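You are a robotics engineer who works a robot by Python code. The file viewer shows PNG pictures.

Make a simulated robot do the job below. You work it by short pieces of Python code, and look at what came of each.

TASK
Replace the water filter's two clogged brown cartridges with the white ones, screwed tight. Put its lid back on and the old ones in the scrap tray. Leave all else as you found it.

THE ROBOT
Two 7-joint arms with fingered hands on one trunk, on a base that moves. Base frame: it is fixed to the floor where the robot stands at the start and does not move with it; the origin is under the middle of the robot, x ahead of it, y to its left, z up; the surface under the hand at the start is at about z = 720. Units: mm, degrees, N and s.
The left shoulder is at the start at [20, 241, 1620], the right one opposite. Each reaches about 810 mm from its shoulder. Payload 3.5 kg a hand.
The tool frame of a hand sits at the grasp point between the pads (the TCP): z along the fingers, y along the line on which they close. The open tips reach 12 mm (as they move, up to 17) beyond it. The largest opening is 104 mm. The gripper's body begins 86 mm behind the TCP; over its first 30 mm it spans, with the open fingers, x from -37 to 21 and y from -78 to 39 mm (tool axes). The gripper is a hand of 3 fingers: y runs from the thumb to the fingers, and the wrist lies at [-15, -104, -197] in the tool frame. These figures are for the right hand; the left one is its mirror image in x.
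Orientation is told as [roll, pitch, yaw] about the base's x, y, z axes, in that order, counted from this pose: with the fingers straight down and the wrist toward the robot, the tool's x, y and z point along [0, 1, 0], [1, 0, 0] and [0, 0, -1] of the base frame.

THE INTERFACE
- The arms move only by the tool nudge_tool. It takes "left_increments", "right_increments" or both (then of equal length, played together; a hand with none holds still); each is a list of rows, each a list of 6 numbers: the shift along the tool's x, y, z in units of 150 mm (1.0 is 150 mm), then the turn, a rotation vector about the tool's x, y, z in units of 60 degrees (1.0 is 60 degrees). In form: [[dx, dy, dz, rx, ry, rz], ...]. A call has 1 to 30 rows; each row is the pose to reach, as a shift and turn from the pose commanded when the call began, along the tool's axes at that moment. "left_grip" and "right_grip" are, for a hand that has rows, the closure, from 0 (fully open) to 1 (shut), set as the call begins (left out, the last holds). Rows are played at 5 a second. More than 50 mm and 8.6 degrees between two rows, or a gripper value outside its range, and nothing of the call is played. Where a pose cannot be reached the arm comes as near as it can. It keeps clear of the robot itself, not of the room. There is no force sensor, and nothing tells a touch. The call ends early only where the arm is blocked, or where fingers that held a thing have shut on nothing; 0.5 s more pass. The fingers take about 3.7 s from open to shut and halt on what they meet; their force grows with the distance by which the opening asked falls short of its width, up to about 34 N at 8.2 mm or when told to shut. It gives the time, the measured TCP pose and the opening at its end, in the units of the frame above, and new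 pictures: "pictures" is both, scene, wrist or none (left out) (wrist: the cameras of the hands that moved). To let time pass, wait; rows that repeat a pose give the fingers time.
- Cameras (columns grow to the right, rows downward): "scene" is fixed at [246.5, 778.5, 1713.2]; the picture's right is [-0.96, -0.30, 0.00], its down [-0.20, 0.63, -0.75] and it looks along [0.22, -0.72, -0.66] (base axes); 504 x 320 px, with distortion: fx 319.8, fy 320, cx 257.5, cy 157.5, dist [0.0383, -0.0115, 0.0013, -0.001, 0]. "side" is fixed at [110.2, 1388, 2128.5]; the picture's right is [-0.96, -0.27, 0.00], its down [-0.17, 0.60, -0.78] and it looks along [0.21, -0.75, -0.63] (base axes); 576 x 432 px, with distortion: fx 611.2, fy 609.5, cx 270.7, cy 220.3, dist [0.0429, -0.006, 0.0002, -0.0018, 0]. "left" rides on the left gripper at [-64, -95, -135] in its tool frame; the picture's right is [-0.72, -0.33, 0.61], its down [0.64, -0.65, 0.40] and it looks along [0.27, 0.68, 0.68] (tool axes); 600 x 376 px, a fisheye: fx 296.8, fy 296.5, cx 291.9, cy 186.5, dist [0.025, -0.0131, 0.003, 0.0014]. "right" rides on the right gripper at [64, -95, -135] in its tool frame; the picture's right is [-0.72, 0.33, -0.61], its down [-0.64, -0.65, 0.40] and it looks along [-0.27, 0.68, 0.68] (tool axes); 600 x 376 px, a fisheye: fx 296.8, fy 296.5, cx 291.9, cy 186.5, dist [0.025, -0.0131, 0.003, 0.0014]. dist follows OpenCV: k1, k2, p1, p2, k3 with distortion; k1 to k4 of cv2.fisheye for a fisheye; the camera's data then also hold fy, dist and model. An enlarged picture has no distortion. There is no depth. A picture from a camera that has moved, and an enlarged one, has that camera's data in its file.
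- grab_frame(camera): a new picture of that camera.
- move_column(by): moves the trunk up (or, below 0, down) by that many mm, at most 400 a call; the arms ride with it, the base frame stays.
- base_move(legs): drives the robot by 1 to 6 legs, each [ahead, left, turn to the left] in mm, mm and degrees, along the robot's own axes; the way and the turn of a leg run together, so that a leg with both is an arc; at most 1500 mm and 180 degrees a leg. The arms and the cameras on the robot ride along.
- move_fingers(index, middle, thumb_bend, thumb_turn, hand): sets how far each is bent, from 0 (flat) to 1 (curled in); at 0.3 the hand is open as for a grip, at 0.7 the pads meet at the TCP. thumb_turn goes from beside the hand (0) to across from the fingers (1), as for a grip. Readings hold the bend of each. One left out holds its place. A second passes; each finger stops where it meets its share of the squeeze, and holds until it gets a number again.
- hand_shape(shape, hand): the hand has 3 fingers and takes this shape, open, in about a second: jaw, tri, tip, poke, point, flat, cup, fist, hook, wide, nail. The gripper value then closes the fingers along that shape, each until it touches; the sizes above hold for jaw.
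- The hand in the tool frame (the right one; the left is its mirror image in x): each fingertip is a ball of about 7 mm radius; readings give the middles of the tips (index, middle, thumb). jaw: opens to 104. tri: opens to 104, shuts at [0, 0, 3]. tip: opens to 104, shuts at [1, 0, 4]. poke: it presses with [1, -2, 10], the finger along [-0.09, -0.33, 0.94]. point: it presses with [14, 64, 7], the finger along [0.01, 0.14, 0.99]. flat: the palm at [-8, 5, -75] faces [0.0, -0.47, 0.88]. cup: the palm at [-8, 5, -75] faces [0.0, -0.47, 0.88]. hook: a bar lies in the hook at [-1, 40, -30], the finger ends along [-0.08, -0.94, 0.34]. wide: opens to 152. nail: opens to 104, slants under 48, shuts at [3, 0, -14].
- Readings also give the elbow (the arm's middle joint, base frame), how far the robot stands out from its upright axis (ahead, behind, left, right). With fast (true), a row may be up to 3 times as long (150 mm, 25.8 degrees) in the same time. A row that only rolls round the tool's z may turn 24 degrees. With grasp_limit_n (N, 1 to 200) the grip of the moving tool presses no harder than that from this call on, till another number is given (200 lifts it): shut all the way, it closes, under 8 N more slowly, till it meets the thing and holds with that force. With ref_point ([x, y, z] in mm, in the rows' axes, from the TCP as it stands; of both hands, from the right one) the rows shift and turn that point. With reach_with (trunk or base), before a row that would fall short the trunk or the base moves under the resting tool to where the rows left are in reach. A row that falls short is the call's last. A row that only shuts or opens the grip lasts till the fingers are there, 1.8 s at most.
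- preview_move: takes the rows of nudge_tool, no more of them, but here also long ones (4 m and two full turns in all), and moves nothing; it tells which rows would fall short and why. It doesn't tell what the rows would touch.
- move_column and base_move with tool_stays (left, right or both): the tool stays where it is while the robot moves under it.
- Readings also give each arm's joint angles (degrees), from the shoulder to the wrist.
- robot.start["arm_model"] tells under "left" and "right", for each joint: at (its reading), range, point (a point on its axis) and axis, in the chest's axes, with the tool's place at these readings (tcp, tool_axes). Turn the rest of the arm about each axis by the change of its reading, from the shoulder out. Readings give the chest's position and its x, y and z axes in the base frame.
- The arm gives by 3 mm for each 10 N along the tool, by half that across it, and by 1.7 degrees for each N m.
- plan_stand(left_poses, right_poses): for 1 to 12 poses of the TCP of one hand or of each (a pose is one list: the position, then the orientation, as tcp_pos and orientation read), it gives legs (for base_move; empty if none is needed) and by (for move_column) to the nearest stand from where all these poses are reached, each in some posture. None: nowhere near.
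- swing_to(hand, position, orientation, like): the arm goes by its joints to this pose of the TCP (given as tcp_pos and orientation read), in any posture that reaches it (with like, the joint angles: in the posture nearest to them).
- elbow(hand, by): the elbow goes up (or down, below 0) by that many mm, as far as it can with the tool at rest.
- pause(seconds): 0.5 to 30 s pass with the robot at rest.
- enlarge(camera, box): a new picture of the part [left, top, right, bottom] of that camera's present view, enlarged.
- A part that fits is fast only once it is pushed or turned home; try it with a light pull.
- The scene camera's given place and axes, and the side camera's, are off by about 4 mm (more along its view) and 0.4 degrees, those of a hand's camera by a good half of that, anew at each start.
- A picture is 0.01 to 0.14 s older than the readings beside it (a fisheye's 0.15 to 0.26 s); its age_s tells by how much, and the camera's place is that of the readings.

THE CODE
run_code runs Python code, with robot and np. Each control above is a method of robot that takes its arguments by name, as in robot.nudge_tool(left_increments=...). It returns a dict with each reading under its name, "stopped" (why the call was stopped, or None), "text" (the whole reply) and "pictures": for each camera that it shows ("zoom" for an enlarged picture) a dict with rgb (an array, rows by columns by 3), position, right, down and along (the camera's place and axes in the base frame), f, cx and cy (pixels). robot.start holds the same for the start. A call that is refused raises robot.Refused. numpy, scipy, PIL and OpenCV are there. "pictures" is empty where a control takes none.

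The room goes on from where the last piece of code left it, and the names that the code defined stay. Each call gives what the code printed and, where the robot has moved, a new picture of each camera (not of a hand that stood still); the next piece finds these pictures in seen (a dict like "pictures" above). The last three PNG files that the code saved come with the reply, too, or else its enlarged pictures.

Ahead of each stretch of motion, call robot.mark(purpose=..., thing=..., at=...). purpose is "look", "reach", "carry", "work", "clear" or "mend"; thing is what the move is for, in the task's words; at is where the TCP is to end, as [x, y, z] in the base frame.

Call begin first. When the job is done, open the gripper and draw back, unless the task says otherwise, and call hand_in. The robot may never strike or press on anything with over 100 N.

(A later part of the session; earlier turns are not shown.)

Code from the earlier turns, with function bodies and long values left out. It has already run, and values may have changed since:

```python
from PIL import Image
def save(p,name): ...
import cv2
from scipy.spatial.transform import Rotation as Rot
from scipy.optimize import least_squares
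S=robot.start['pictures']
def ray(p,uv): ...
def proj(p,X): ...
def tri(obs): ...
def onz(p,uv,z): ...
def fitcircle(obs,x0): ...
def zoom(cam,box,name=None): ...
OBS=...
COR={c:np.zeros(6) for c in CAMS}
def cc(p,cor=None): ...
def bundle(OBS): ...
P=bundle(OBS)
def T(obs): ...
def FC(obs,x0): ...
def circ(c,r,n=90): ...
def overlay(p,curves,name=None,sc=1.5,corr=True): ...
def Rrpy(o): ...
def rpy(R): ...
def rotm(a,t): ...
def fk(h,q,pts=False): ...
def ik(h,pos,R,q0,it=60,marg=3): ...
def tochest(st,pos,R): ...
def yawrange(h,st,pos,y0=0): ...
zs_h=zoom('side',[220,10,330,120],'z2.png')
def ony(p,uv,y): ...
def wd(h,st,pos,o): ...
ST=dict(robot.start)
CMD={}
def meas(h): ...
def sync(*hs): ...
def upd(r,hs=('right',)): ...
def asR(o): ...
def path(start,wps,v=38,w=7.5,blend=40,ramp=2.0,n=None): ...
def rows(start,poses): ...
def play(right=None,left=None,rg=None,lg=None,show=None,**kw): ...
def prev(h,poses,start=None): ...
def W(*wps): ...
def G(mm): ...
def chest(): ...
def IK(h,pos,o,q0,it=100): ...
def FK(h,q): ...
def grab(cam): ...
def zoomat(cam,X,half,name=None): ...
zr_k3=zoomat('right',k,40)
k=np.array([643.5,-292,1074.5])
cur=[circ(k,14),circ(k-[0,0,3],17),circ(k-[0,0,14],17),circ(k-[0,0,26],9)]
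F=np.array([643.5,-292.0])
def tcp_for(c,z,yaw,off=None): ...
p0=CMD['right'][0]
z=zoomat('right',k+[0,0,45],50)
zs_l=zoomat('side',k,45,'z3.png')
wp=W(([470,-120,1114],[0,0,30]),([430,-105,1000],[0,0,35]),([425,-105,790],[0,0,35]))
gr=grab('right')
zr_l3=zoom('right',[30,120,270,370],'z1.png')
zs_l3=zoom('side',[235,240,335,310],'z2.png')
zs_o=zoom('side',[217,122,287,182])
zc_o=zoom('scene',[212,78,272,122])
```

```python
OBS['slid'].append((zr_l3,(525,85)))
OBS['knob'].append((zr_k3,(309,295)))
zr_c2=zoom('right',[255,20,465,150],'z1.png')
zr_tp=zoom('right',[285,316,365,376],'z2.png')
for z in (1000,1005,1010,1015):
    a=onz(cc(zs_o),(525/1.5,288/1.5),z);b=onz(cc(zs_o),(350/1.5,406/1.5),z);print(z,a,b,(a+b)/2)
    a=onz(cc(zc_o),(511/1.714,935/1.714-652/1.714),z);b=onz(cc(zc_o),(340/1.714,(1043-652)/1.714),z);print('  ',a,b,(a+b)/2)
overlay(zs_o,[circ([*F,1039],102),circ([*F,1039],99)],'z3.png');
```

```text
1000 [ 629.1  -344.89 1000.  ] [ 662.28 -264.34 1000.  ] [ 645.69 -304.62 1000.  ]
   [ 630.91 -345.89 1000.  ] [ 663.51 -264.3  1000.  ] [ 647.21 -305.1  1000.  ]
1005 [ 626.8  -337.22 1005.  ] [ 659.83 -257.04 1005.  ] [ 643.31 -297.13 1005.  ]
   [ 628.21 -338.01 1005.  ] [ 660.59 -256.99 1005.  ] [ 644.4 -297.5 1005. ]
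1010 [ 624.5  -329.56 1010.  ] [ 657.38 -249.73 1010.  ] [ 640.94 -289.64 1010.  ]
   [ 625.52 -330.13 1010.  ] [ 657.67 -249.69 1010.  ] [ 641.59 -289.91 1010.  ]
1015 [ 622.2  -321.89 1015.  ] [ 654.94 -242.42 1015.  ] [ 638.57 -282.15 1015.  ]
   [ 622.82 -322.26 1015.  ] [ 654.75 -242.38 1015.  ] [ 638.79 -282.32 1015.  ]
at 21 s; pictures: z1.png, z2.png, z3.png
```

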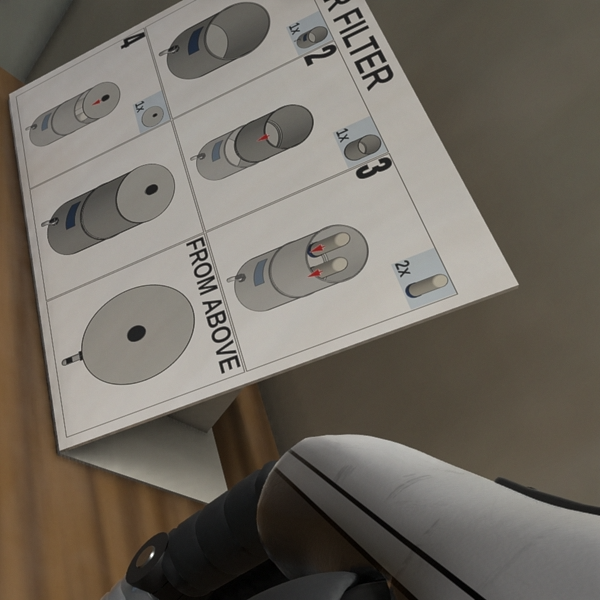

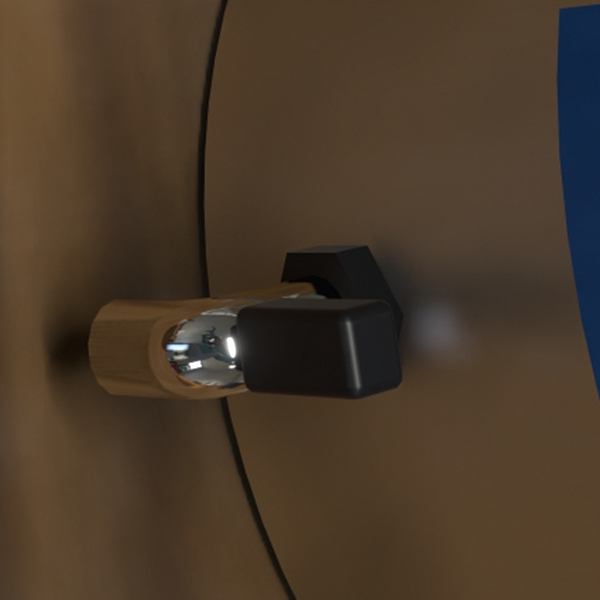

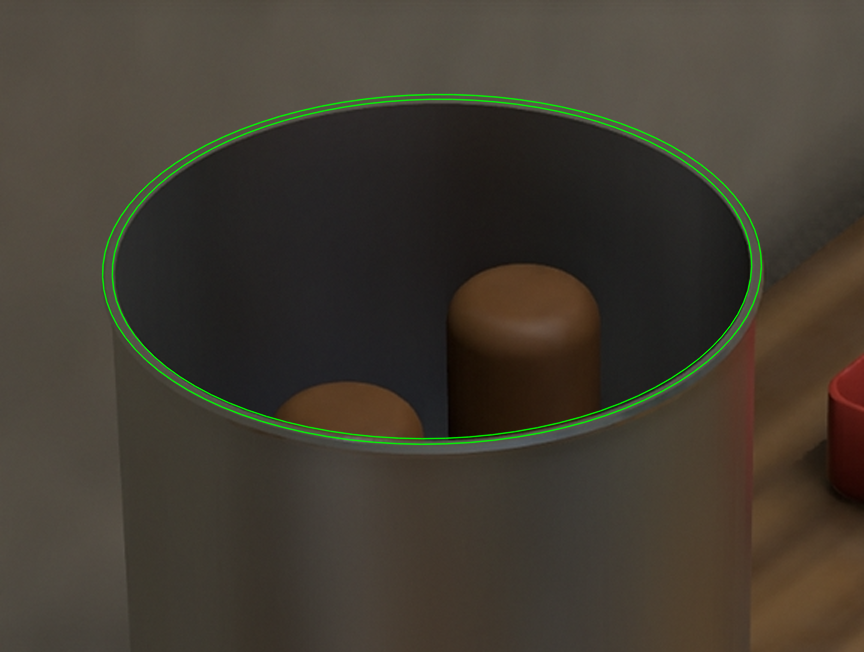

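```python
OBS['card_tr'].append((zr_c2,(518,284)));OBS['card_br'].append((zr_c2,(59,451)));OBS['card_dot'].append((zr_c2,(136.5,333.5)))
OBS['tap'].append((zr_tp,(378,346)))
P=bundle(OBS);print(P['knob'],P['tap'],P['card_bb'],P['pbase'])
C2=np.array([627,-332.]);C1=np.array([660,-252.])
wp=W(([455,-140,1060],[0,0,20]),([520,-215,1095],[0,0,0]),(tcp_for(C2,1070,-35)[0],[0,0,-35]))
prev('right',wp+W(tcp_for(C2,990,-35),tcp_for(C2,990,45),tcp_for(C2,990,110)))
robot.mark(purpose='reach',thing="right clogged brown cartridge",at=[627,-332,990])
play(right=path(CMD['right'],wp),rg=G(60))
print(ST['right_fingertips'],ST['right_bend'])
g1=grab('right');zr_in=zoomat('right',[*F,1000],110,'z1.png');zs_in=zoomat('side',[*C2,1080],45,'z2.png')
```

```text
left [ 2.92 -2.6   1.89  0.26  0.33 -0.28]
right [ 2.16  1.97 -1.57 -0.35  0.49 -0.27]
scene [-1.29  2.35 -7.81  0.49  0.24  0.01]
side [ -1.32   2.38 -14.54   0.26   0.09   0.06]
rms 0.6556442502511685 2.3353447531135885
[ 646.18 -298.87 1071.83] [ 528.4  -251.23  782.21] [848.89   1.7  709.32] [ 228.25 -580.01  710.35]
every row is in reach
right fingertips at the last pose, as now bent (base frame): [[616.0, -325.0, 986.0], [634.0, -324.0, 986.0], [628.0, -339.0, 987.0]]
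t 24.6 stopped: None chest [106.5, -57.2, 1281.4]
  right [627.3, -329.9, 1069.9] [-0.1, 0.2, -34.9] open 59.1 q [82.9, 53.9, -77.7, 108.1, 47.6, -95.9, 89.4] elb [362.5, -501.0, 1247.5]
   err right [-0.81  1.04 -0.1 ] [0.03 0.22 0.1 ]
[[5.8, 37.3, 4.0], [-11.0, 37.2, 3.7], [-0.3, -37.7, 3.0]] [0.47, 0.47, 0.47, 1.0]
at 25 s; pictures: scene, right, side, z1.png, z2.png
```

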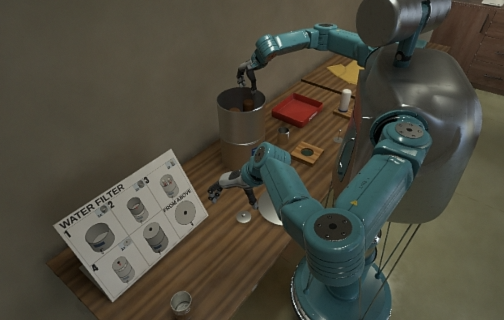

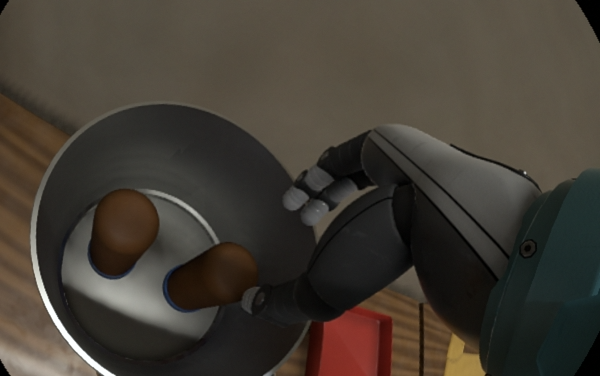

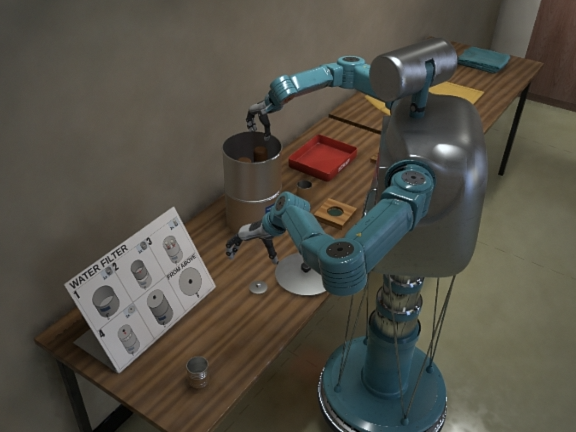

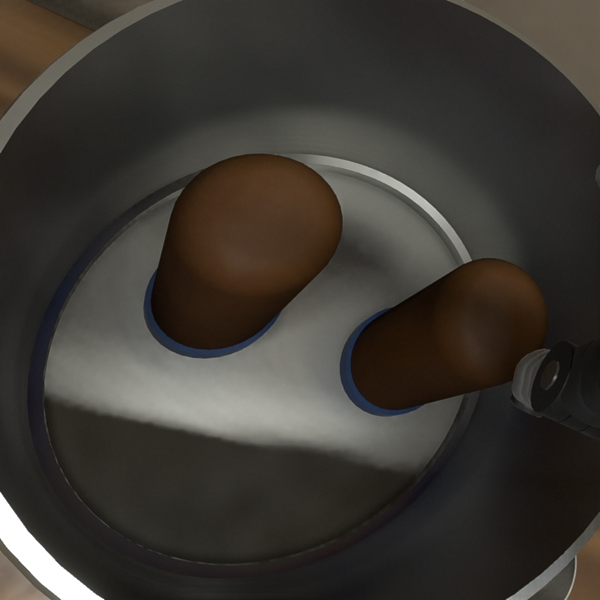

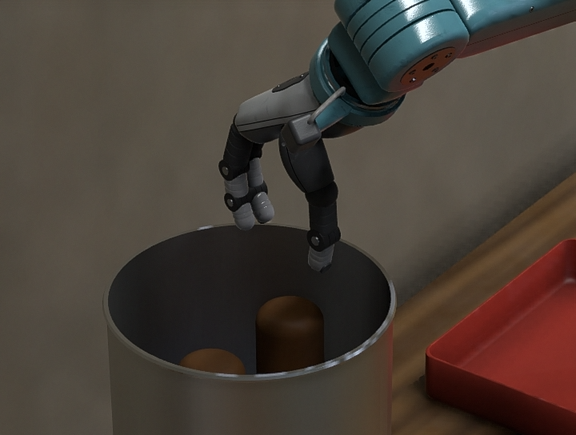

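```python
from scipy.ndimage import map_coordinates,gaussian_filter
from scipy.spatial import ConvexHull
def prof(r,rho,L,n=7):
    a=np.linspace(0,np.pi/2,n);return [(-L,r)]+[(-rho+rho*np.sin(t),r-rho+rho*np.cos(t)) for t in a]
def solid(top,pr,ax=(0,0,1),n=120):
    ax=np.array(ax,float);ax/=np.linalg.norm(ax);e1=np.cross([0,1,0],ax);e1/=np.linalg.norm(e1);e2=np.cross(ax,e1)
    a=np.linspace(0,2*np.pi,n,endpoint=False);ring=np.outer(np.cos(a),e1)+np.outer(np.sin(a),e2)
    return np.vstack([np.array(top)+ax*h+r*ring for h,r in pr])
def hull(q,X):
    uv=proj(q,X);return uv[ConvexHull(uv).vertices]
def sdist(H,pts):
    d=np.roll(H,-1,0)-H;n=np.stack([d[:,1],-d[:,0]],1);n/=np.linalg.norm(n,axis=1)[:,None]
    return (pts@n.T-(H*n).sum(1)).max(1)
def edges(p,H,rng=8,step=10,fn=None,thr=1.5,keep=None,sign=0):
    im=np.asarray(p['rgb']).astype(float);ch=[fn(im)] if fn else [im[...,i] for i in range(3)]
    ch=[gaussian_filter(c,1.0) for c in ch]
    Hc=np.vstack([H,H[:1]]);s=np.concatenate([[0],np.cumsum(np.linalg.norm(np.diff(Hc,axis=0),axis=1))])
    f=lambda t:np.array([np.interp(t%s[-1],s,Hc[:,0]),np.interp(t%s[-1],s,Hc[:,1])])
    out=[];ts=np.arange(-rng,rng+.01,.25)
    for t in np.arange(0,s[-1],step):
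        c=f(t);d=f(t+3)-f(t-3);d/=np.linalg.norm(d);n=np.array([d[1],-d[0]])
        if c.min()<rng+2 or c[0]>im.shape[1]-rng-3 or c[1]>im.shape[0]-rng-3: continue
        if keep and not keep(*c): continue
        g=0
        for C in ch:
            v=np.mean([map_coordinates(C,[c[1]+ts*n[1]+o*d[1],c[0]+ts*n[0]+o*d[0]],order=1) for o in (-2,0,2)],0)
            gg=np.gradient(gaussian_filter(v,2),.25)
            g=g+(gg**2 if not sign else np.maximum(gg*sign,0)**2)
        g=np.sqrt(g);i=g.argmax()
        if 1<i<len(ts)-2 and g[i]>thr: out.append(c+ts[i]*n)
    return np.array(out)
def show(p,Hs=(),pts=(),sc=1.0,gain=1.0):
    im=cv2.resize(np.clip(np.asarray(p['rgb'])*float(gain),0,255).astype(np.uint8),None,fx=sc,fy=sc,interpolation=cv2.INTER_CUBIC)
    for H in Hs: cv2.polylines(im,[np.round(((H+.5)*sc-.5)*16).astype(np.int32)],True,(0,255,0),1,cv2.LINE_AA,4)
    for E in pts:
        for e in E: cv2.circle(im,tuple(int(a) for a in np.round(((e+.5)*sc-.5)*16)),20,(255,0,255),-1,cv2.LINE_AA,4)
    return im
def tile(ims,name,cols=2):
    h=max(i.shape[0] for i in ims);w=max(i.shape[1] for i in ims);rws=-(-len(ims)//cols)
    o=np.zeros((h*rws,w*cols,3),np.uint8)
    for j,i in enumerate(ims): o[j//cols*h:j//cols*h+i.shape[0],j%cols*w:j%cols*w+i.shape[1]]=i
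    Image.fromarray(o).save(name)
COR2={c:COR[c].copy() for c in COR}
COR1={'left':np.array([0.66,-0.44,0.62,0,0.06,-0.06]),'right':np.array([-0.43,-0.36,-0.33,0.03,-0.09,0.04]),'scene':np.array([0.06,0.27,-3.01,0.39,0.19,0.07]),'side':np.array([1.01,-1.37,-0.58,0.16,0.05,0.12])}
zr_tips=zoom('right',[230,170,370,330])
p,R=meas('right');tips=np.array(ST['right_fingertips'])@R.T+p
def ball(c,r=7):
    v=np.random.RandomState(0).randn(600,3);return c+r*v/np.linalg.norm(v,axis=1)[:,None]
zs_tips=zoomat('side',p,22)
ims=[]
for CO in (COR1,COR2):
    for z in (zr_tips,zs_tips): ims.append(show(z,[hull(cc(z,CO[z['cam']]),ball(t)) for t in tips],gain=1.5))
tile(ims,'z1.png')
COR.update({c:COR1[c].copy() for c in COR1})
pr=prof(24.5,12,114)
Hs=[hull(cc(zr_in),solid([*c,1007],pr)) for c in (C1,C2)]+[hull(cc(zr_in),solid([*c,1007],[(-124,26.5),(-114,26.5)])) for c in (C1,C2)]+[hull(cc(zr_in),circ([*F,1038],99))]
tile([show(zr_in,Hs,sc=1.5,gain=1.4)],'z2.png',1)
print(R.T@(zr_tips['position']-p))
```

```text
[  63.55  -93.25 -134.29]
at 25 s; pictures: z1.png, z2.png
```

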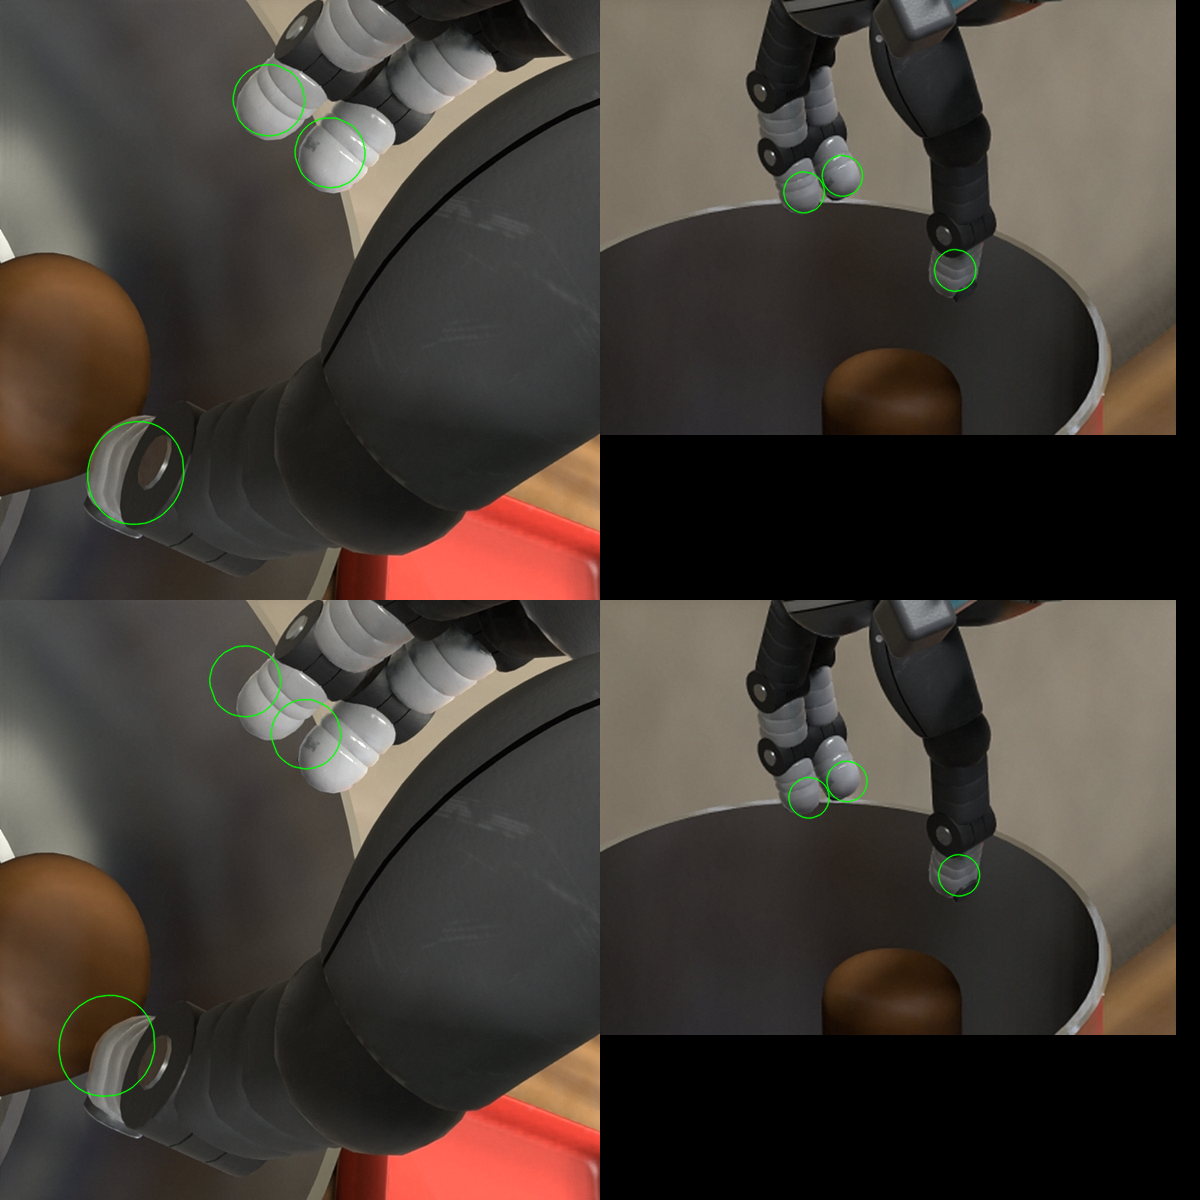

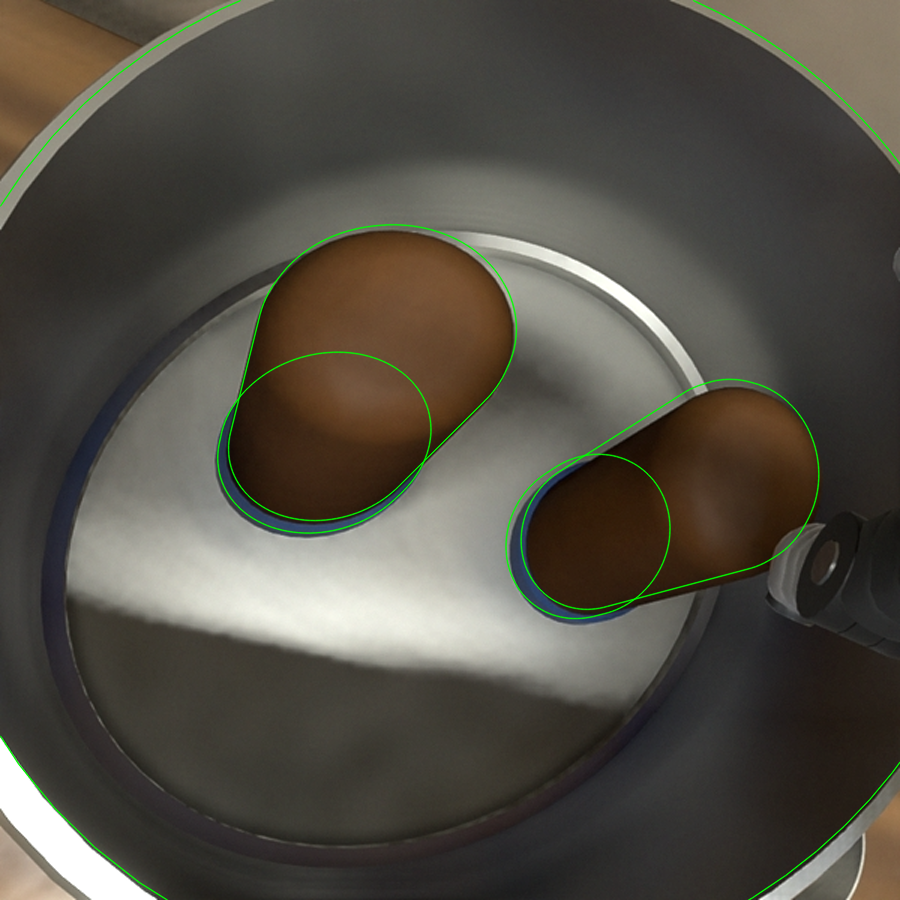

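```python
brown=lambda im:200*(im[...,0]-im[...,2])/(im.sum(2)+30)
E=[]
for i,c in enumerate((C1,C2)):
    H=hull(cc(zr_in),solid([*c,1007],pr));E.append((zr_in,'c%d'%i,edges(zr_in,H,8,8,fn=brown,sign=-1,thr=5,keep=lambda u,v:not(u>505 and v>335))))
    H=hull(cc(zr_in),solid([*c,1007],[(-124,26.5),(-114,26.5)]));E.append((zr_in,'k%d'%i,edges(zr_in,H,6,6,thr=6,keep=[lambda u,v:v>330 or (u<152 and v>290),lambda u,v:u<358 or (v>405 and u<400)][i])))
    H=hull(cc(zs_o),solid([*c,1007],pr));E.append((zs_o,'c%d'%i,edges(zs_o,H,7,8,fn=brown,sign=-1,thr=4,keep=lambda u,v:v<272)))
    H=hull(cc(zc_o),solid([*c,1007],pr));E.append((zc_o,'c%d'%i,edges(zc_o,H,6,8,fn=brown,sign=-1,thr=4,keep=lambda u,v:v<230)))
for z in (zr_in,zs_o,zc_o):
    H=hull(cc(z),circ([F[0]-1,F[1],1037.5],98.5));E.append((z,'rim',edges(z,H,7,20,thr=3,fn=lambda im:im.mean(2),sign=1)))
def model(x,n):
    if n=='rim': return circ([x[0],x[1],x[2]],x[3],180)[:-1]
    i=int(n[1]);top=[x[4+2*i],x[5+2*i],x[8]]
    if n[0]=='c': return solid(top,prof(x[9],x[10],x[11]))
    return solid(top,[(-x[11]-10,x[12]),(-x[11],x[12])])
def res(x):
    r=list(x[13:16]/0.7)+list(x[16:22]/2.0)+[(x[11]-114)/1.5]
    for z,n,e in E:
        q=cc(z);j={'right':13,'side':16,'scene':19}[z['cam']];q['position']=q['position']+x[j:j+3]
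        if len(e): r+=list(sdist(hull(q,model(x,n)),e)/1.5)
    return np.array(r)
s=least_squares(res,np.array([*F,1038,99,*C1,*C2,1007,24.5,12,114,26.5]+[0.]*9),loss='soft_l1',diff_step=None)
print(s.x,np.sqrt(np.mean(s.fun**2)),[len(e) for _,_,e in E])
tile([show(z,[],[e for zz,n,e in E if zz is z],gain=1.4) for z in (zr_in,zs_o)],'z1.png')
print(zr_in['position'],zr_tips['position'],g1['position'],seen['right']['position'])
```

```text
[ 642.15 -292.36 1037.07   98.4   658.92 -251.61  625.25 -333.01 1007.32   24.21   12.09  112.45   26.59    0.33   -0.03    0.12   -1.03   -0.51   -0.7
   -2.32    0.83   -0.28] 0.20780926278355094 [76, 28, 12, 11, 62, 23, 32, 27, 27, 53, 43]
[ 587.7 -224.5 1204.4] [ 587.7 -224.5 1204.4] [ 587.7 -224.5 1204.4] [ 587.7 -224.5 1204.4]
at 25 s; pictures: z1.png
```

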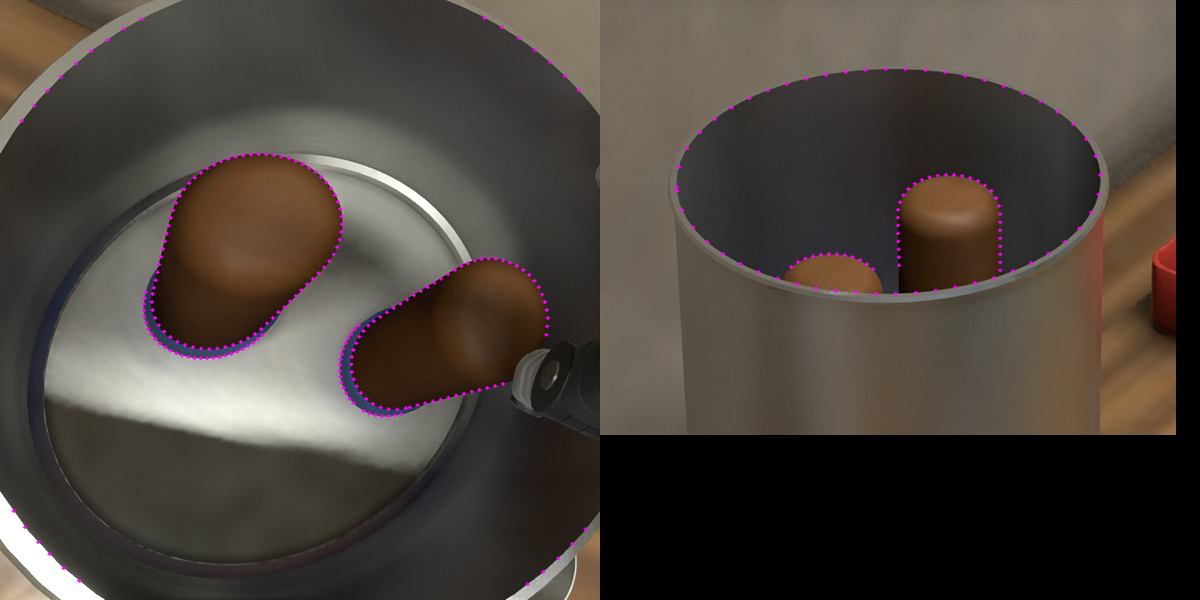

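```python
F=s.x[0:2].copy();C1=s.x[4:6].copy();C2=s.x[6:8].copy();ZT=s.x[8];ZR=s.x[2];F0=F.copy()
pr=prof(24.2,12.1,112.5);prk=[(-122.5,26.6),(-112.5,26.6)]
for c,j in (('side',16),('scene',19)):
    z=S[c];COR[c][:3]+=np.stack([z['right'],z['down'],z['along']])@s.x[j:j+3]
def intool(z,uv,pose,x):
    o,v=ray(cc(z),uv);o=pose[1].T@(o-pose[0]);v=pose[1].T@v;return o+v*(x-o[0])/v[0]
ps=meas('right')
print('idx PIP',intool(zs_tips,(160,90),ps,15),'DIP',intool(zs_tips,(170,157),ps,14),'th IP',intool(zs_tips,(343,235),ps,9))
pl=(np.array([643.7,-291.4,1114.1]),Rrpy([-0.2,0,19.9]))
for n,uv,x in [('idxPIP',(235,144),15),('idx outer',(224,142),10),('mid outer',(211,130),-11),('thIP',(334,156),9),('th out',(345,155),0),('th mcp',(360,106),0)]: print(n,intool(zs_l,uv,pl,x))
zs_h['cam']='side'
pl=(np.array([540.5,-48,1346.6]),Rrpy([0,0.1,0]))
for n,uv,x in [('midPIP',(127,302),19),('mid outer',(117,302),15),('idxPIP',(166,301),2),('thIP',(297,346),9),('th out',(317,341),-5)]: print(n,intool(zs_h,uv,pl,x))
print(robot.grab_frame(camera='right')['text'])
```

```text
idx PIP [ 15.    46.07 -34.74] DIP [14.   42.93 -9.67] th IP [  9.   -45.16 -16.9 ]
idxPIP [ 15.    35.42 -30.83]
idx outer [ 10.    42.64 -29.83]
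mid outer [-11.    50.8  -27.49]
thIP [  9.   -31.13 -15.29]
th out [  0.   -39.13 -10.55]
th mcp [  0.   -49.54 -47.54]
midPIP [ 19.    62.7  -41.19]
mid outer [ 15.    71.23 -38.17]
idxPIP [  2.    40.75 -36.66]
thIP [  9.   -52.92 -19.31]
th out [ -5.   -63.12 -17.44]
taken
at 25 s; pictures: none, as the robot has not moved
```

```python
def tipc():
    t=np.array(ST['right_fingertips']);s=least_squares(lambda x:np.hypot(t[:,0]-x[0],t[:,1]-x[1])-x[2],[0,0,31]);p,R=meas('right')
    print('   tips',t.tolist(),'centre tool',s.x,'base',(p+R@[s.x[0],s.x[1],3.5]));return s.x
TAPBOX=[255,190,295,240]
ref_side=zoom('side',TAPBOX);ref_left=zoom('left',[510,0,600,90])
def shift(a,b,box):
    ga=cv2.cvtColor(a['rgb'],cv2.COLOR_RGB2GRAY).astype(np.float32);gb=cv2.cvtColor(b['rgb'],cv2.COLOR_RGB2GRAY).astype(np.float32)
    m=cv2.matchTemplate(gb,ga[box[1]:box[3],box[0]:box[2]],cv2.TM_CCOEFF_NORMED);_,v,_,l=cv2.minMaxLoc(m);return (l[0]-box[0],l[1]-box[1],round(v,2))
robot.mark(purpose='reach',thing="right clogged brown cartridge",at=tcp_for(C2,990,-40)[0].tolist())
play(right=path(CMD['right'],[tcp_for(C2,1025,-40),tcp_for(C2,990,-40)],v=16,blend=10))
play(right=[CMD['right']],rg=G(38));tipc()
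a=zoomat('right',[*C2,990],100)
tile([show(a,[hull(cc(a),solid([*C2,ZT],pr))],gain=1.5),show(ref_side,gain=1.5),show(ref_left,gain=1.5),show(zoomat('side',[*C2,1040],40),gain=1.5)],'z1.png')
```

```text
t 26.5 stopped: None chest [106.0, -56.5, 1280.9]
  right [625.9, -331.5, 988.9] [-0.1, 0.2, -40.1] open 59.1 q [75.9, 51.5, -83.1, 104.3, 40.6, -91.1, 98.8] elb [364.4, -496.1, 1218.9]
   err right [-0.54  0.56 -1.1 ] [ 0.05  0.22 -0.1 ]
t 27.9 stopped: None chest [105.8, -56.3, 1280.9]
  right [624.4, -330.3, 989.9] [-0.1, 0.2, -40.1] open 36.9 q [75.9, 51.5, -83.1, 104.4, 40.6, -91.2, 98.9] elb [364.4, -496.1, 1218.9]
   err right [-2.04  1.76 -0.1 ] [ 0.05  0.22 -0.1 ]
   tips [[6.1, 26.2, 4.3], [-10.5, 25.8, 4.9], [0.2, -29.9, 3.1]] centre tool [-1.54 -1.36 28.6 ] base [ 622.36 -330.6   986.41]
at 28 s; pictures: scene, right, side, z1.png
```

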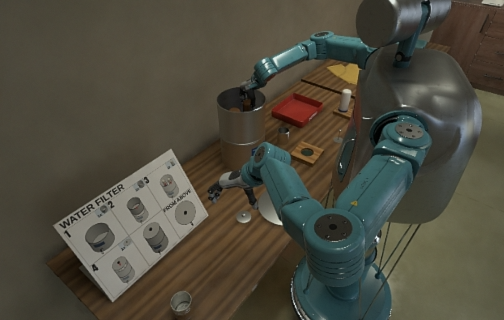

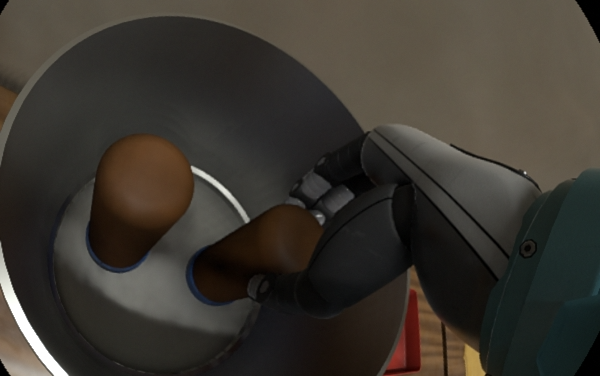

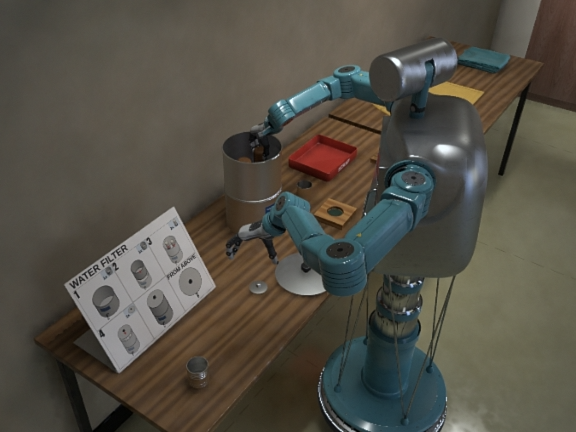

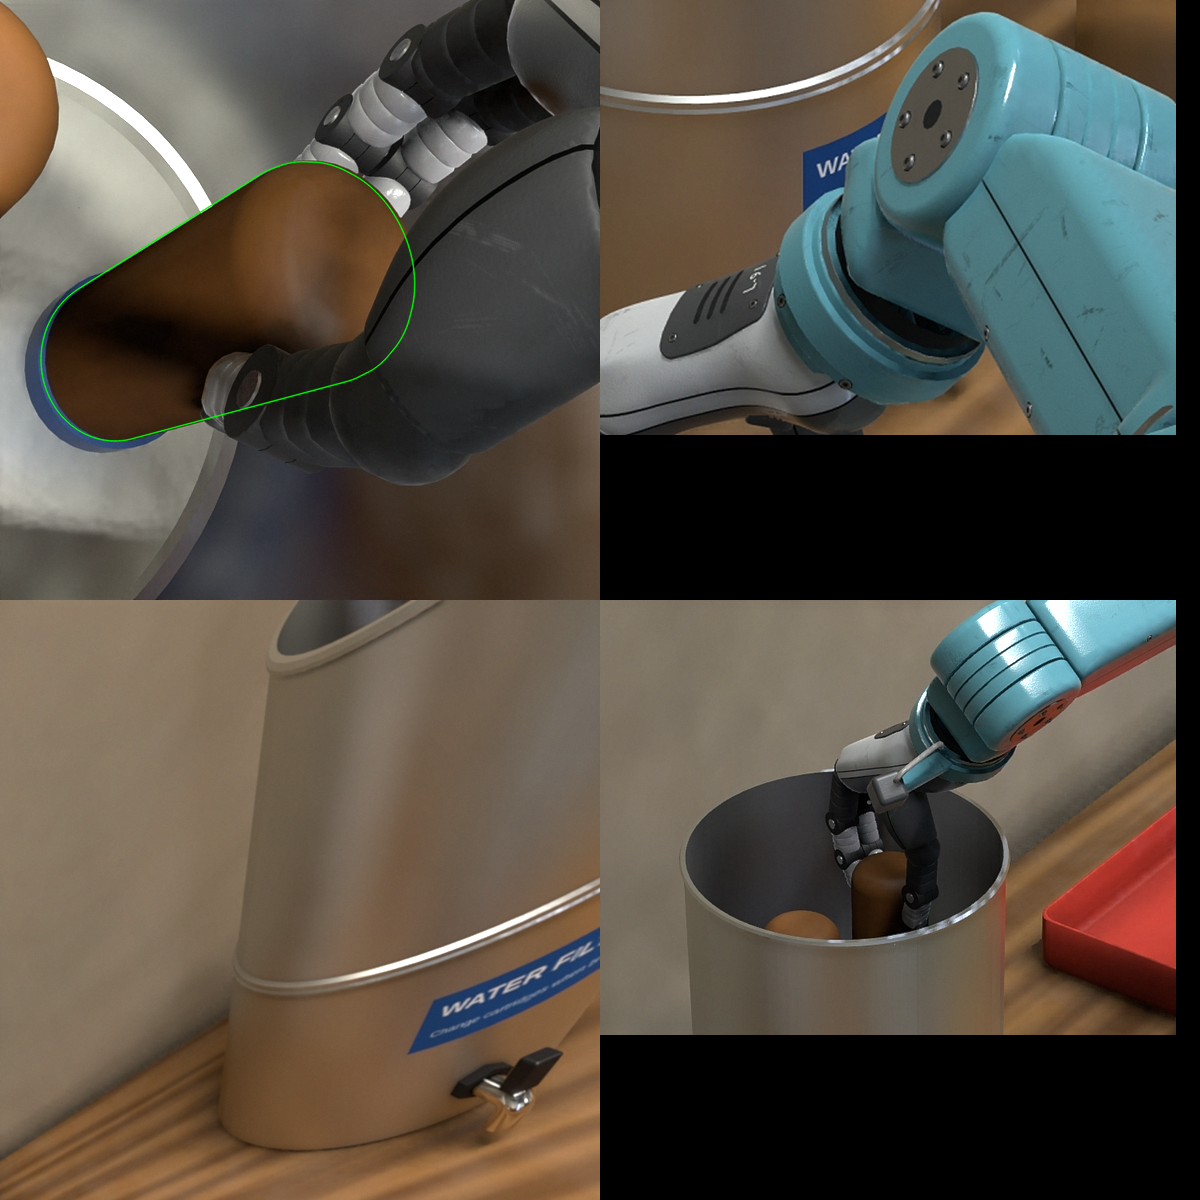

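```python
PAIRS=[]
def pair():
    g=grab('right');p,R=meas('right');PAIRS.append((R.T@(g['position']-p),R.T@np.stack([g['right'],g['down'],g['along']],1)));return g
pair();print(PAIRS[-1])
in0=zoom('right',[60,100,340,340])
def potcheck():
    z=zoom('left',[510,0,600,90]);print('   filter shift px: tap',shift(ref_left,z,(440,435,570,545)),'rim',shift(ref_left,z,(250,20,400,90)));return z
def turn(c,y0,y1,z0,z1,step=12,off=None):
    n=max(2,int(np.ceil(abs(y1-y0)/step))+1);vel=np.ones(n);vel[0]=vel[-1]=.5;u=np.cumsum(vel)/vel.sum()
    return [tcp_for(c,z0+(z1-z0)*t,y0+(y1-y0)*t,off) for t in u]
robot.mark(purpose='work',thing="right clogged brown cartridge",at=tcp_for(C2,990,36)[0].tolist())
play(right=turn(C2,-40,-20,990,990.2,step=5));tipc();pair()
zl=potcheck();in1=zoom('right',[60,100,340,340])
tile([show(in0,gain=1.8),show(in1,[hull(cc(in1),solid([*c,ZT],pr)) for c in (C1,C2)],gain=1.8)],'z1.png')
```

```text
(array([  64.08,  -91.76, -134.59]), array([[-0.72, -0.64, -0.27],
       [ 0.33, -0.65,  0.69],
       [-0.61,  0.41,  0.68]]))
t 29.4 stopped: None chest [106.0, -56.2, 1280.9]
  right [626.4, -331.3, 989.5] [0.0, 0.1, -20.4] open 39.4 q [75.3, 58.0, -83.1, 108.0, 40.9, -76.6, 81.7] elb [342.7, -520.2, 1221.7]
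   err right [ 0.35  0.41 -0.7 ] [ 0.03  0.09 -0.4 ]
   tips [[6.5, 27.3, 4.3], [-12.6, 25.5, 4.1], [2.6, -30.1, 2.8]] centre tool [-0.46 -1.06 29.2 ] base [ 625.24 -331.36  986.  ]
   filter shift px: tap (0, 0, 0.99) rim (2, -1, 0.98)
at 29 s; pictures: scene, right, side, z1.png
```

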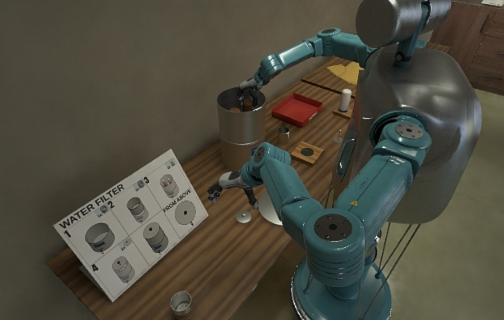

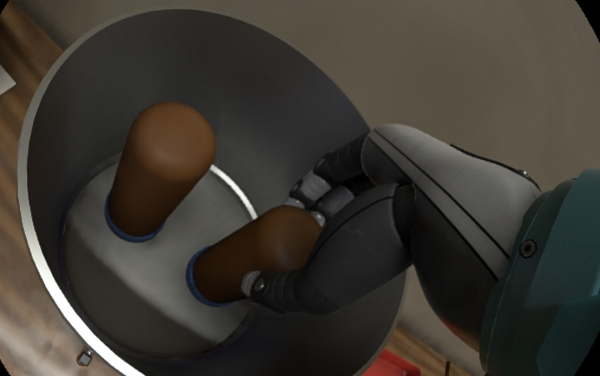

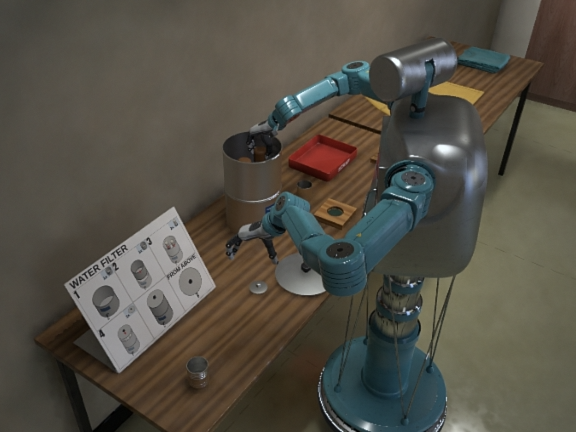

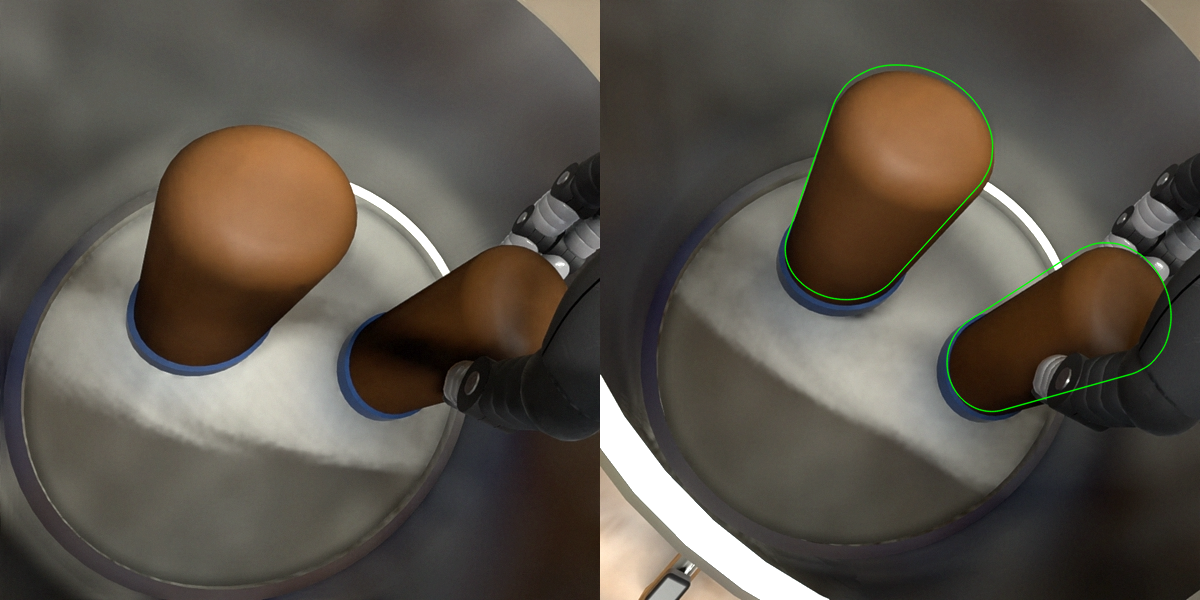

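```python
print(PAIRS[-1][0])
tx0=zoom('right',[230,190,330,290]);zs_a=zoom('side',[217,122,287,182])
play(right=turn(C2,-20,36,990.2,990.8,step=9));tipc();pair();print(PAIRS[-1][0])
zl=potcheck();tx1=zoom('right',[230,190,330,290]);zs_b=zoom('side',[217,122,287,182])
def enh(p,k=14):
    g=np.log(np.asarray(p['rgb'])[...,0].astype(float)+5);d=gaussian_filter(g,4)-gaussian_filter(g,22)
    return np.repeat(np.clip(128+d*128*k,0,255).astype(np.uint8)[...,None],3,2)
tile([enh(tx0),enh(tx1),show(zs_a,[hull(cc(zs_a),solid([*C2,ZT],pr))],gain=1.8),show(zs_b,[hull(cc(zs_b),solid([*C2,ZT],pr))],gain=1.8)],'z1.png')
```

```text
[  62.89  -95.64 -135.63]
t 31.6 stopped: None chest [105.9, -56.0, 1281.3]
  right [624.1, -329.8, 991.0] [-0.2, 0.1, 36.1] open 41.1 q [77.7, 65.8, -85.4, 97.2, 81.1, -43.5, 0.9] elb [312.5, -544.5, 1237.7]
   err right [-0.51  1.82  0.2 ] [-0.22 -0.04  0.1 ]
   tips [[6.7, 27.0, 4.5], [-10.8, 25.7, 3.1], [-1.1, -29.8, 3.1]] centre tool [-0.02 -1.01 28.81] base [ 623.29 -330.42  987.5 ]
[  61.95  -94.32 -134.25]
   filter shift px: tap (0, 0, 1.0) rim (3, -2, 0.96)
at 32 s; pictures: scene, right, side, z1.png
```

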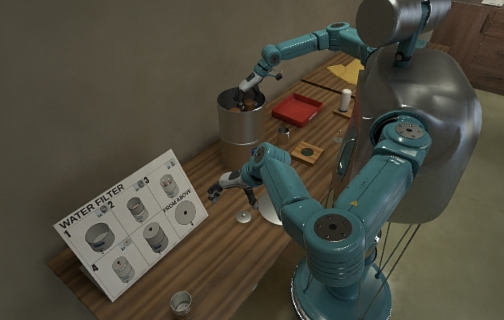

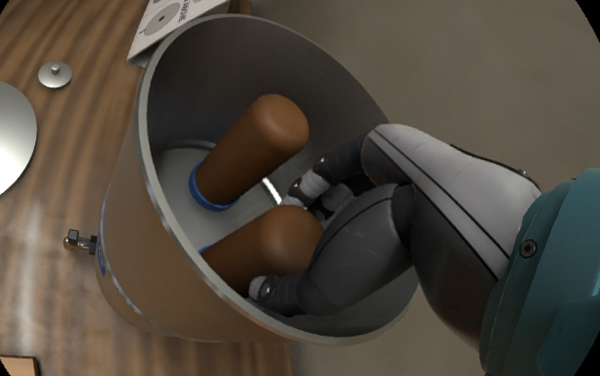

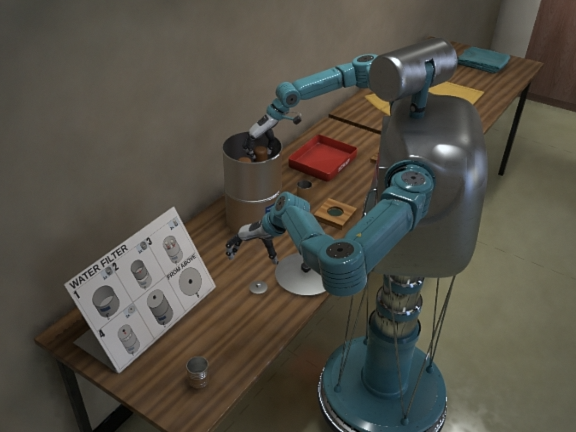

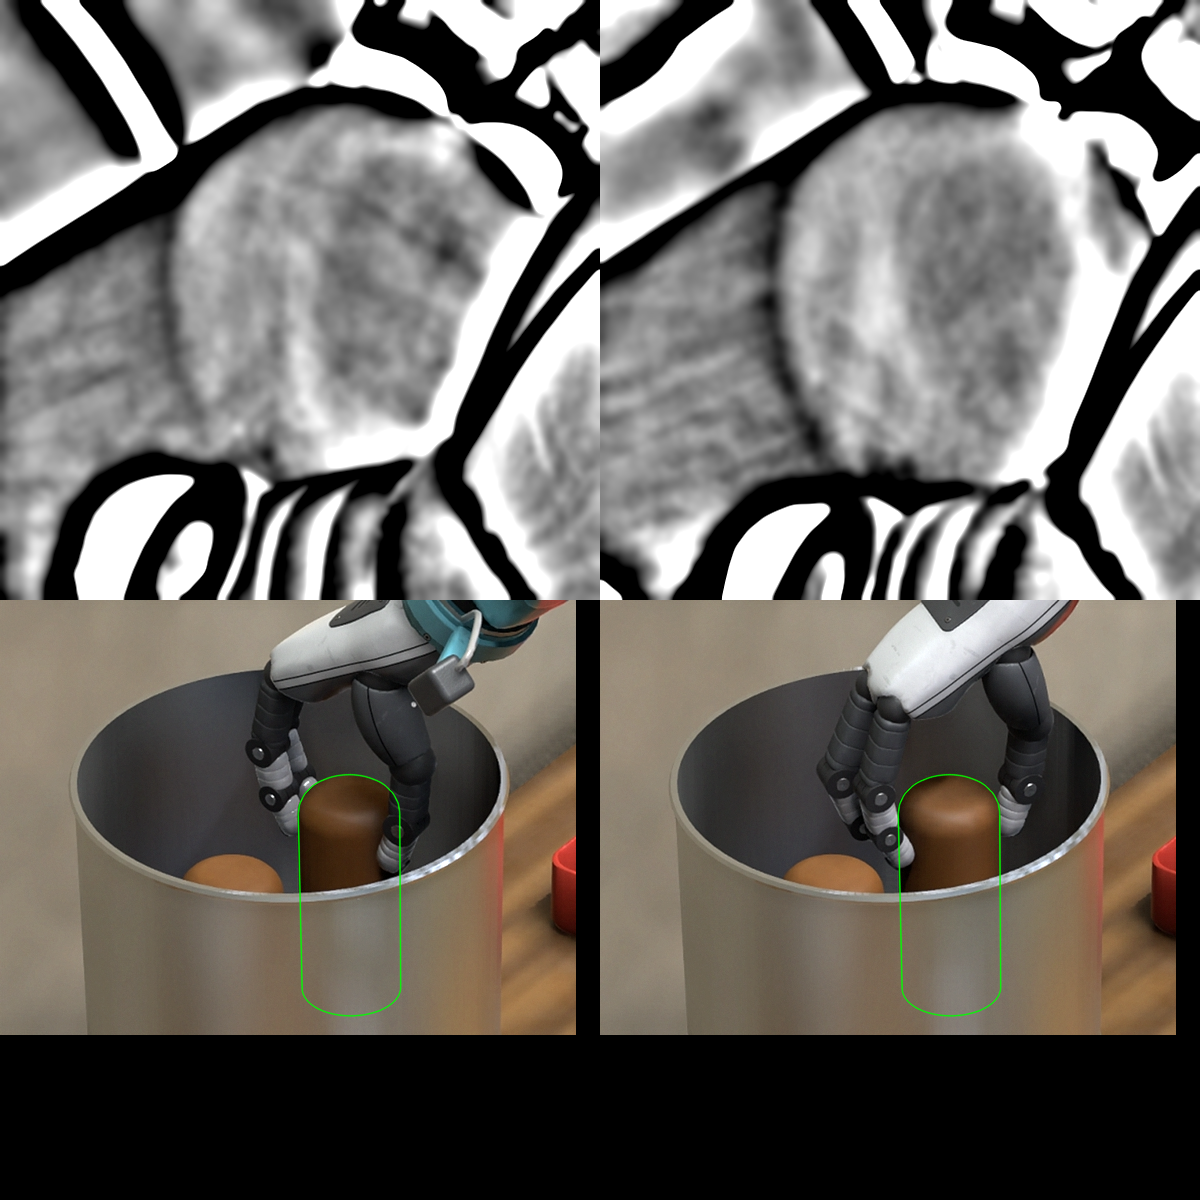

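```python
RC=Rot.from_matrix(np.array([b for a,b in PAIRS])).mean().as_matrix();PC=np.array([64,-95,-135.]);print(RC.T)
def tcam(z,pose=None):
    p,R=pose if pose else (np.zeros(3),np.eye(3));q=dict(z);q['position']=p+R@PC;q['right'],q['down'],q['along']=(R@RC).T;return cc(q)
def topz(c,z0,col=None,dbg=None):
    out=[];ims=[]
    for cam,box in (('side',[232,135,276,170]),('scene',[224,92,262,116])):
        z=zoom(cam,box);q=cc(z);H=hull(q,solid([*c,z0],pr));t=proj(q,[*c,z0-6])[0]
        e=edges(z,H,7,4,fn=col or brown,sign=-1,thr=2.5,keep=lambda u,v:v<t[1]-4)
        if len(e)<5: out.append(np.nan);continue
        s=least_squares(lambda x:sdist(hull(q,solid([c[0]+.96*x[1],c[1]+.28*x[1],x[0]],pr)),e),[z0,0],loss='cauchy',f_scale=.5)
        out.append(np.round(s.x,2).tolist());ims.append(show(z,[],[e],gain=1.6))
    if dbg: tile(ims,dbg)
    return out
def inhand(top0,col=None,keep=None,tilt=False,rng=10):
    z=zoom('right',[175,175,345,345]);q=tcam(z);x=np.array(list(top0)+[0,0.])
    for rg in (rng,4):
        H=hull(q,solid(x[:3],pr,[x[3],x[4],-1]));e=edges(z,H,rg,6,fn=col or brown,sign=-1,thr=4,keep=keep)
        s=least_squares(lambda x:np.concatenate([sdist(hull(q,solid(x[:3],pr,[x[3],x[4],-1])),e),x[3:]*(3 if tilt else 3000)]),x,loss='cauchy',f_scale=.7);x=s.x
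    return x,show(z,[hull(q,solid(x[:3],pr,[x[3],x[4],-1]))],[e],gain=1.5)
print(topz(C1,ZT),topz(C2,ZT+.5,dbg='z2.png'))
x,im=inhand([-1,-1,-17]);print(x);tile([im],'z1.png',1)
```

```text
[[-0.72  0.33 -0.61]
 [-0.64 -0.65  0.4 ]
 [-0.27  0.68  0.68]]
[[1007.3, -0.62], [1007.39, -0.79]] [[1007.59, -0.02], [1007.54, -0.08]]
[ -2.45  -0.55 -18.06  -0.    -0.  ]
at 32 s; pictures: z2.png, z1.png
```

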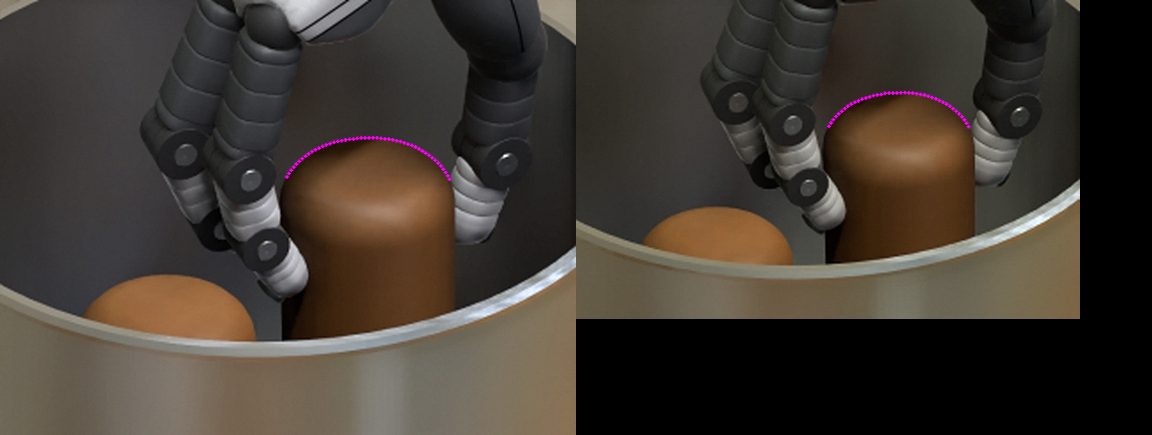

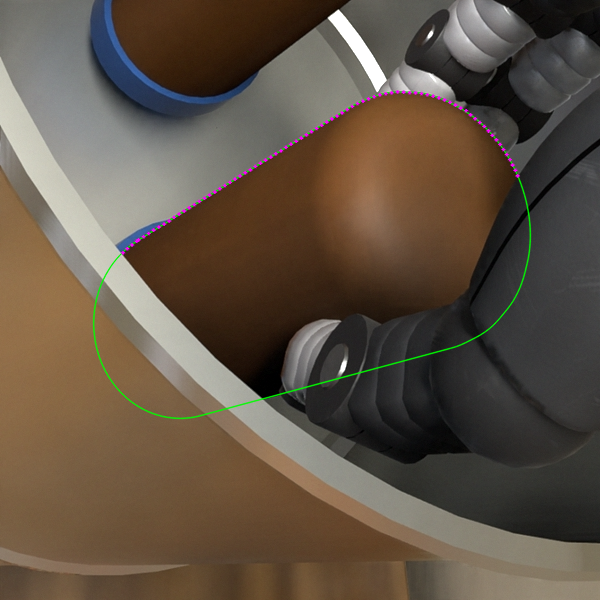

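```python
import io,contextlib
def quiet(f,*a,**k):
    b=io.StringIO()
    try:
        with contextlib.redirect_stdout(b): return f(*a,**k)
    except Exception:
        print(b.getvalue());raise
def brief():
    p,R=meas('right');er=np.degrees(Rot.from_matrix(R@CMD['right'][1].T).as_rotvec());t=np.array(ST['right_fingertips'])
    print('t',ST['time_s'],'err',p-CMD['right'][0],er,'open',ST['right_opening'],'tips',t.tolist())
def stroke(c,y0,y1,z0,z1,op=57,cl=38,step=12):
    ycur=rpy(CMD['right'][1])[2];zc=CMD['right'][0][2]
    quiet(play,right=[CMD['right']],rg=G(op))
    quiet(play,right=turn(c,ycur,y0,zc,z0,step=17))
    quiet(play,right=[CMD['right']],rg=G(cl));pair()
    quiet(play,right=turn(c,y0,y1,z0,z1,step=step));pair();brief()
stroke(C2,-40,36,990,991.7)
print(topz(C1,ZT),topz(C2,ZT+1,dbg='z2.png'));zl=potcheck()
x,im=inhand([-1,-1,-17]);print(x)
```

```text
t 38.0 err [ 1.39  0.32 -1.6 ] [ 0.01 -0.36 -0.1 ] open 40.5 tips [[6.6, 25.6, 4.4], [-10.7, 25.7, 3.9], [-1.0, -30.2, 3.5]]
[[1007.33, -0.61], [1007.41, -0.83]] [[1008.21, -0.03], [1008.18, -0.06]]
   filter shift px: tap (0, 0, 1.0) rim (2, -2, 0.96)
[ -2.8    0.45 -17.42   0.     0.  ]
at 38 s; pictures: scene, side, z2.png
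```

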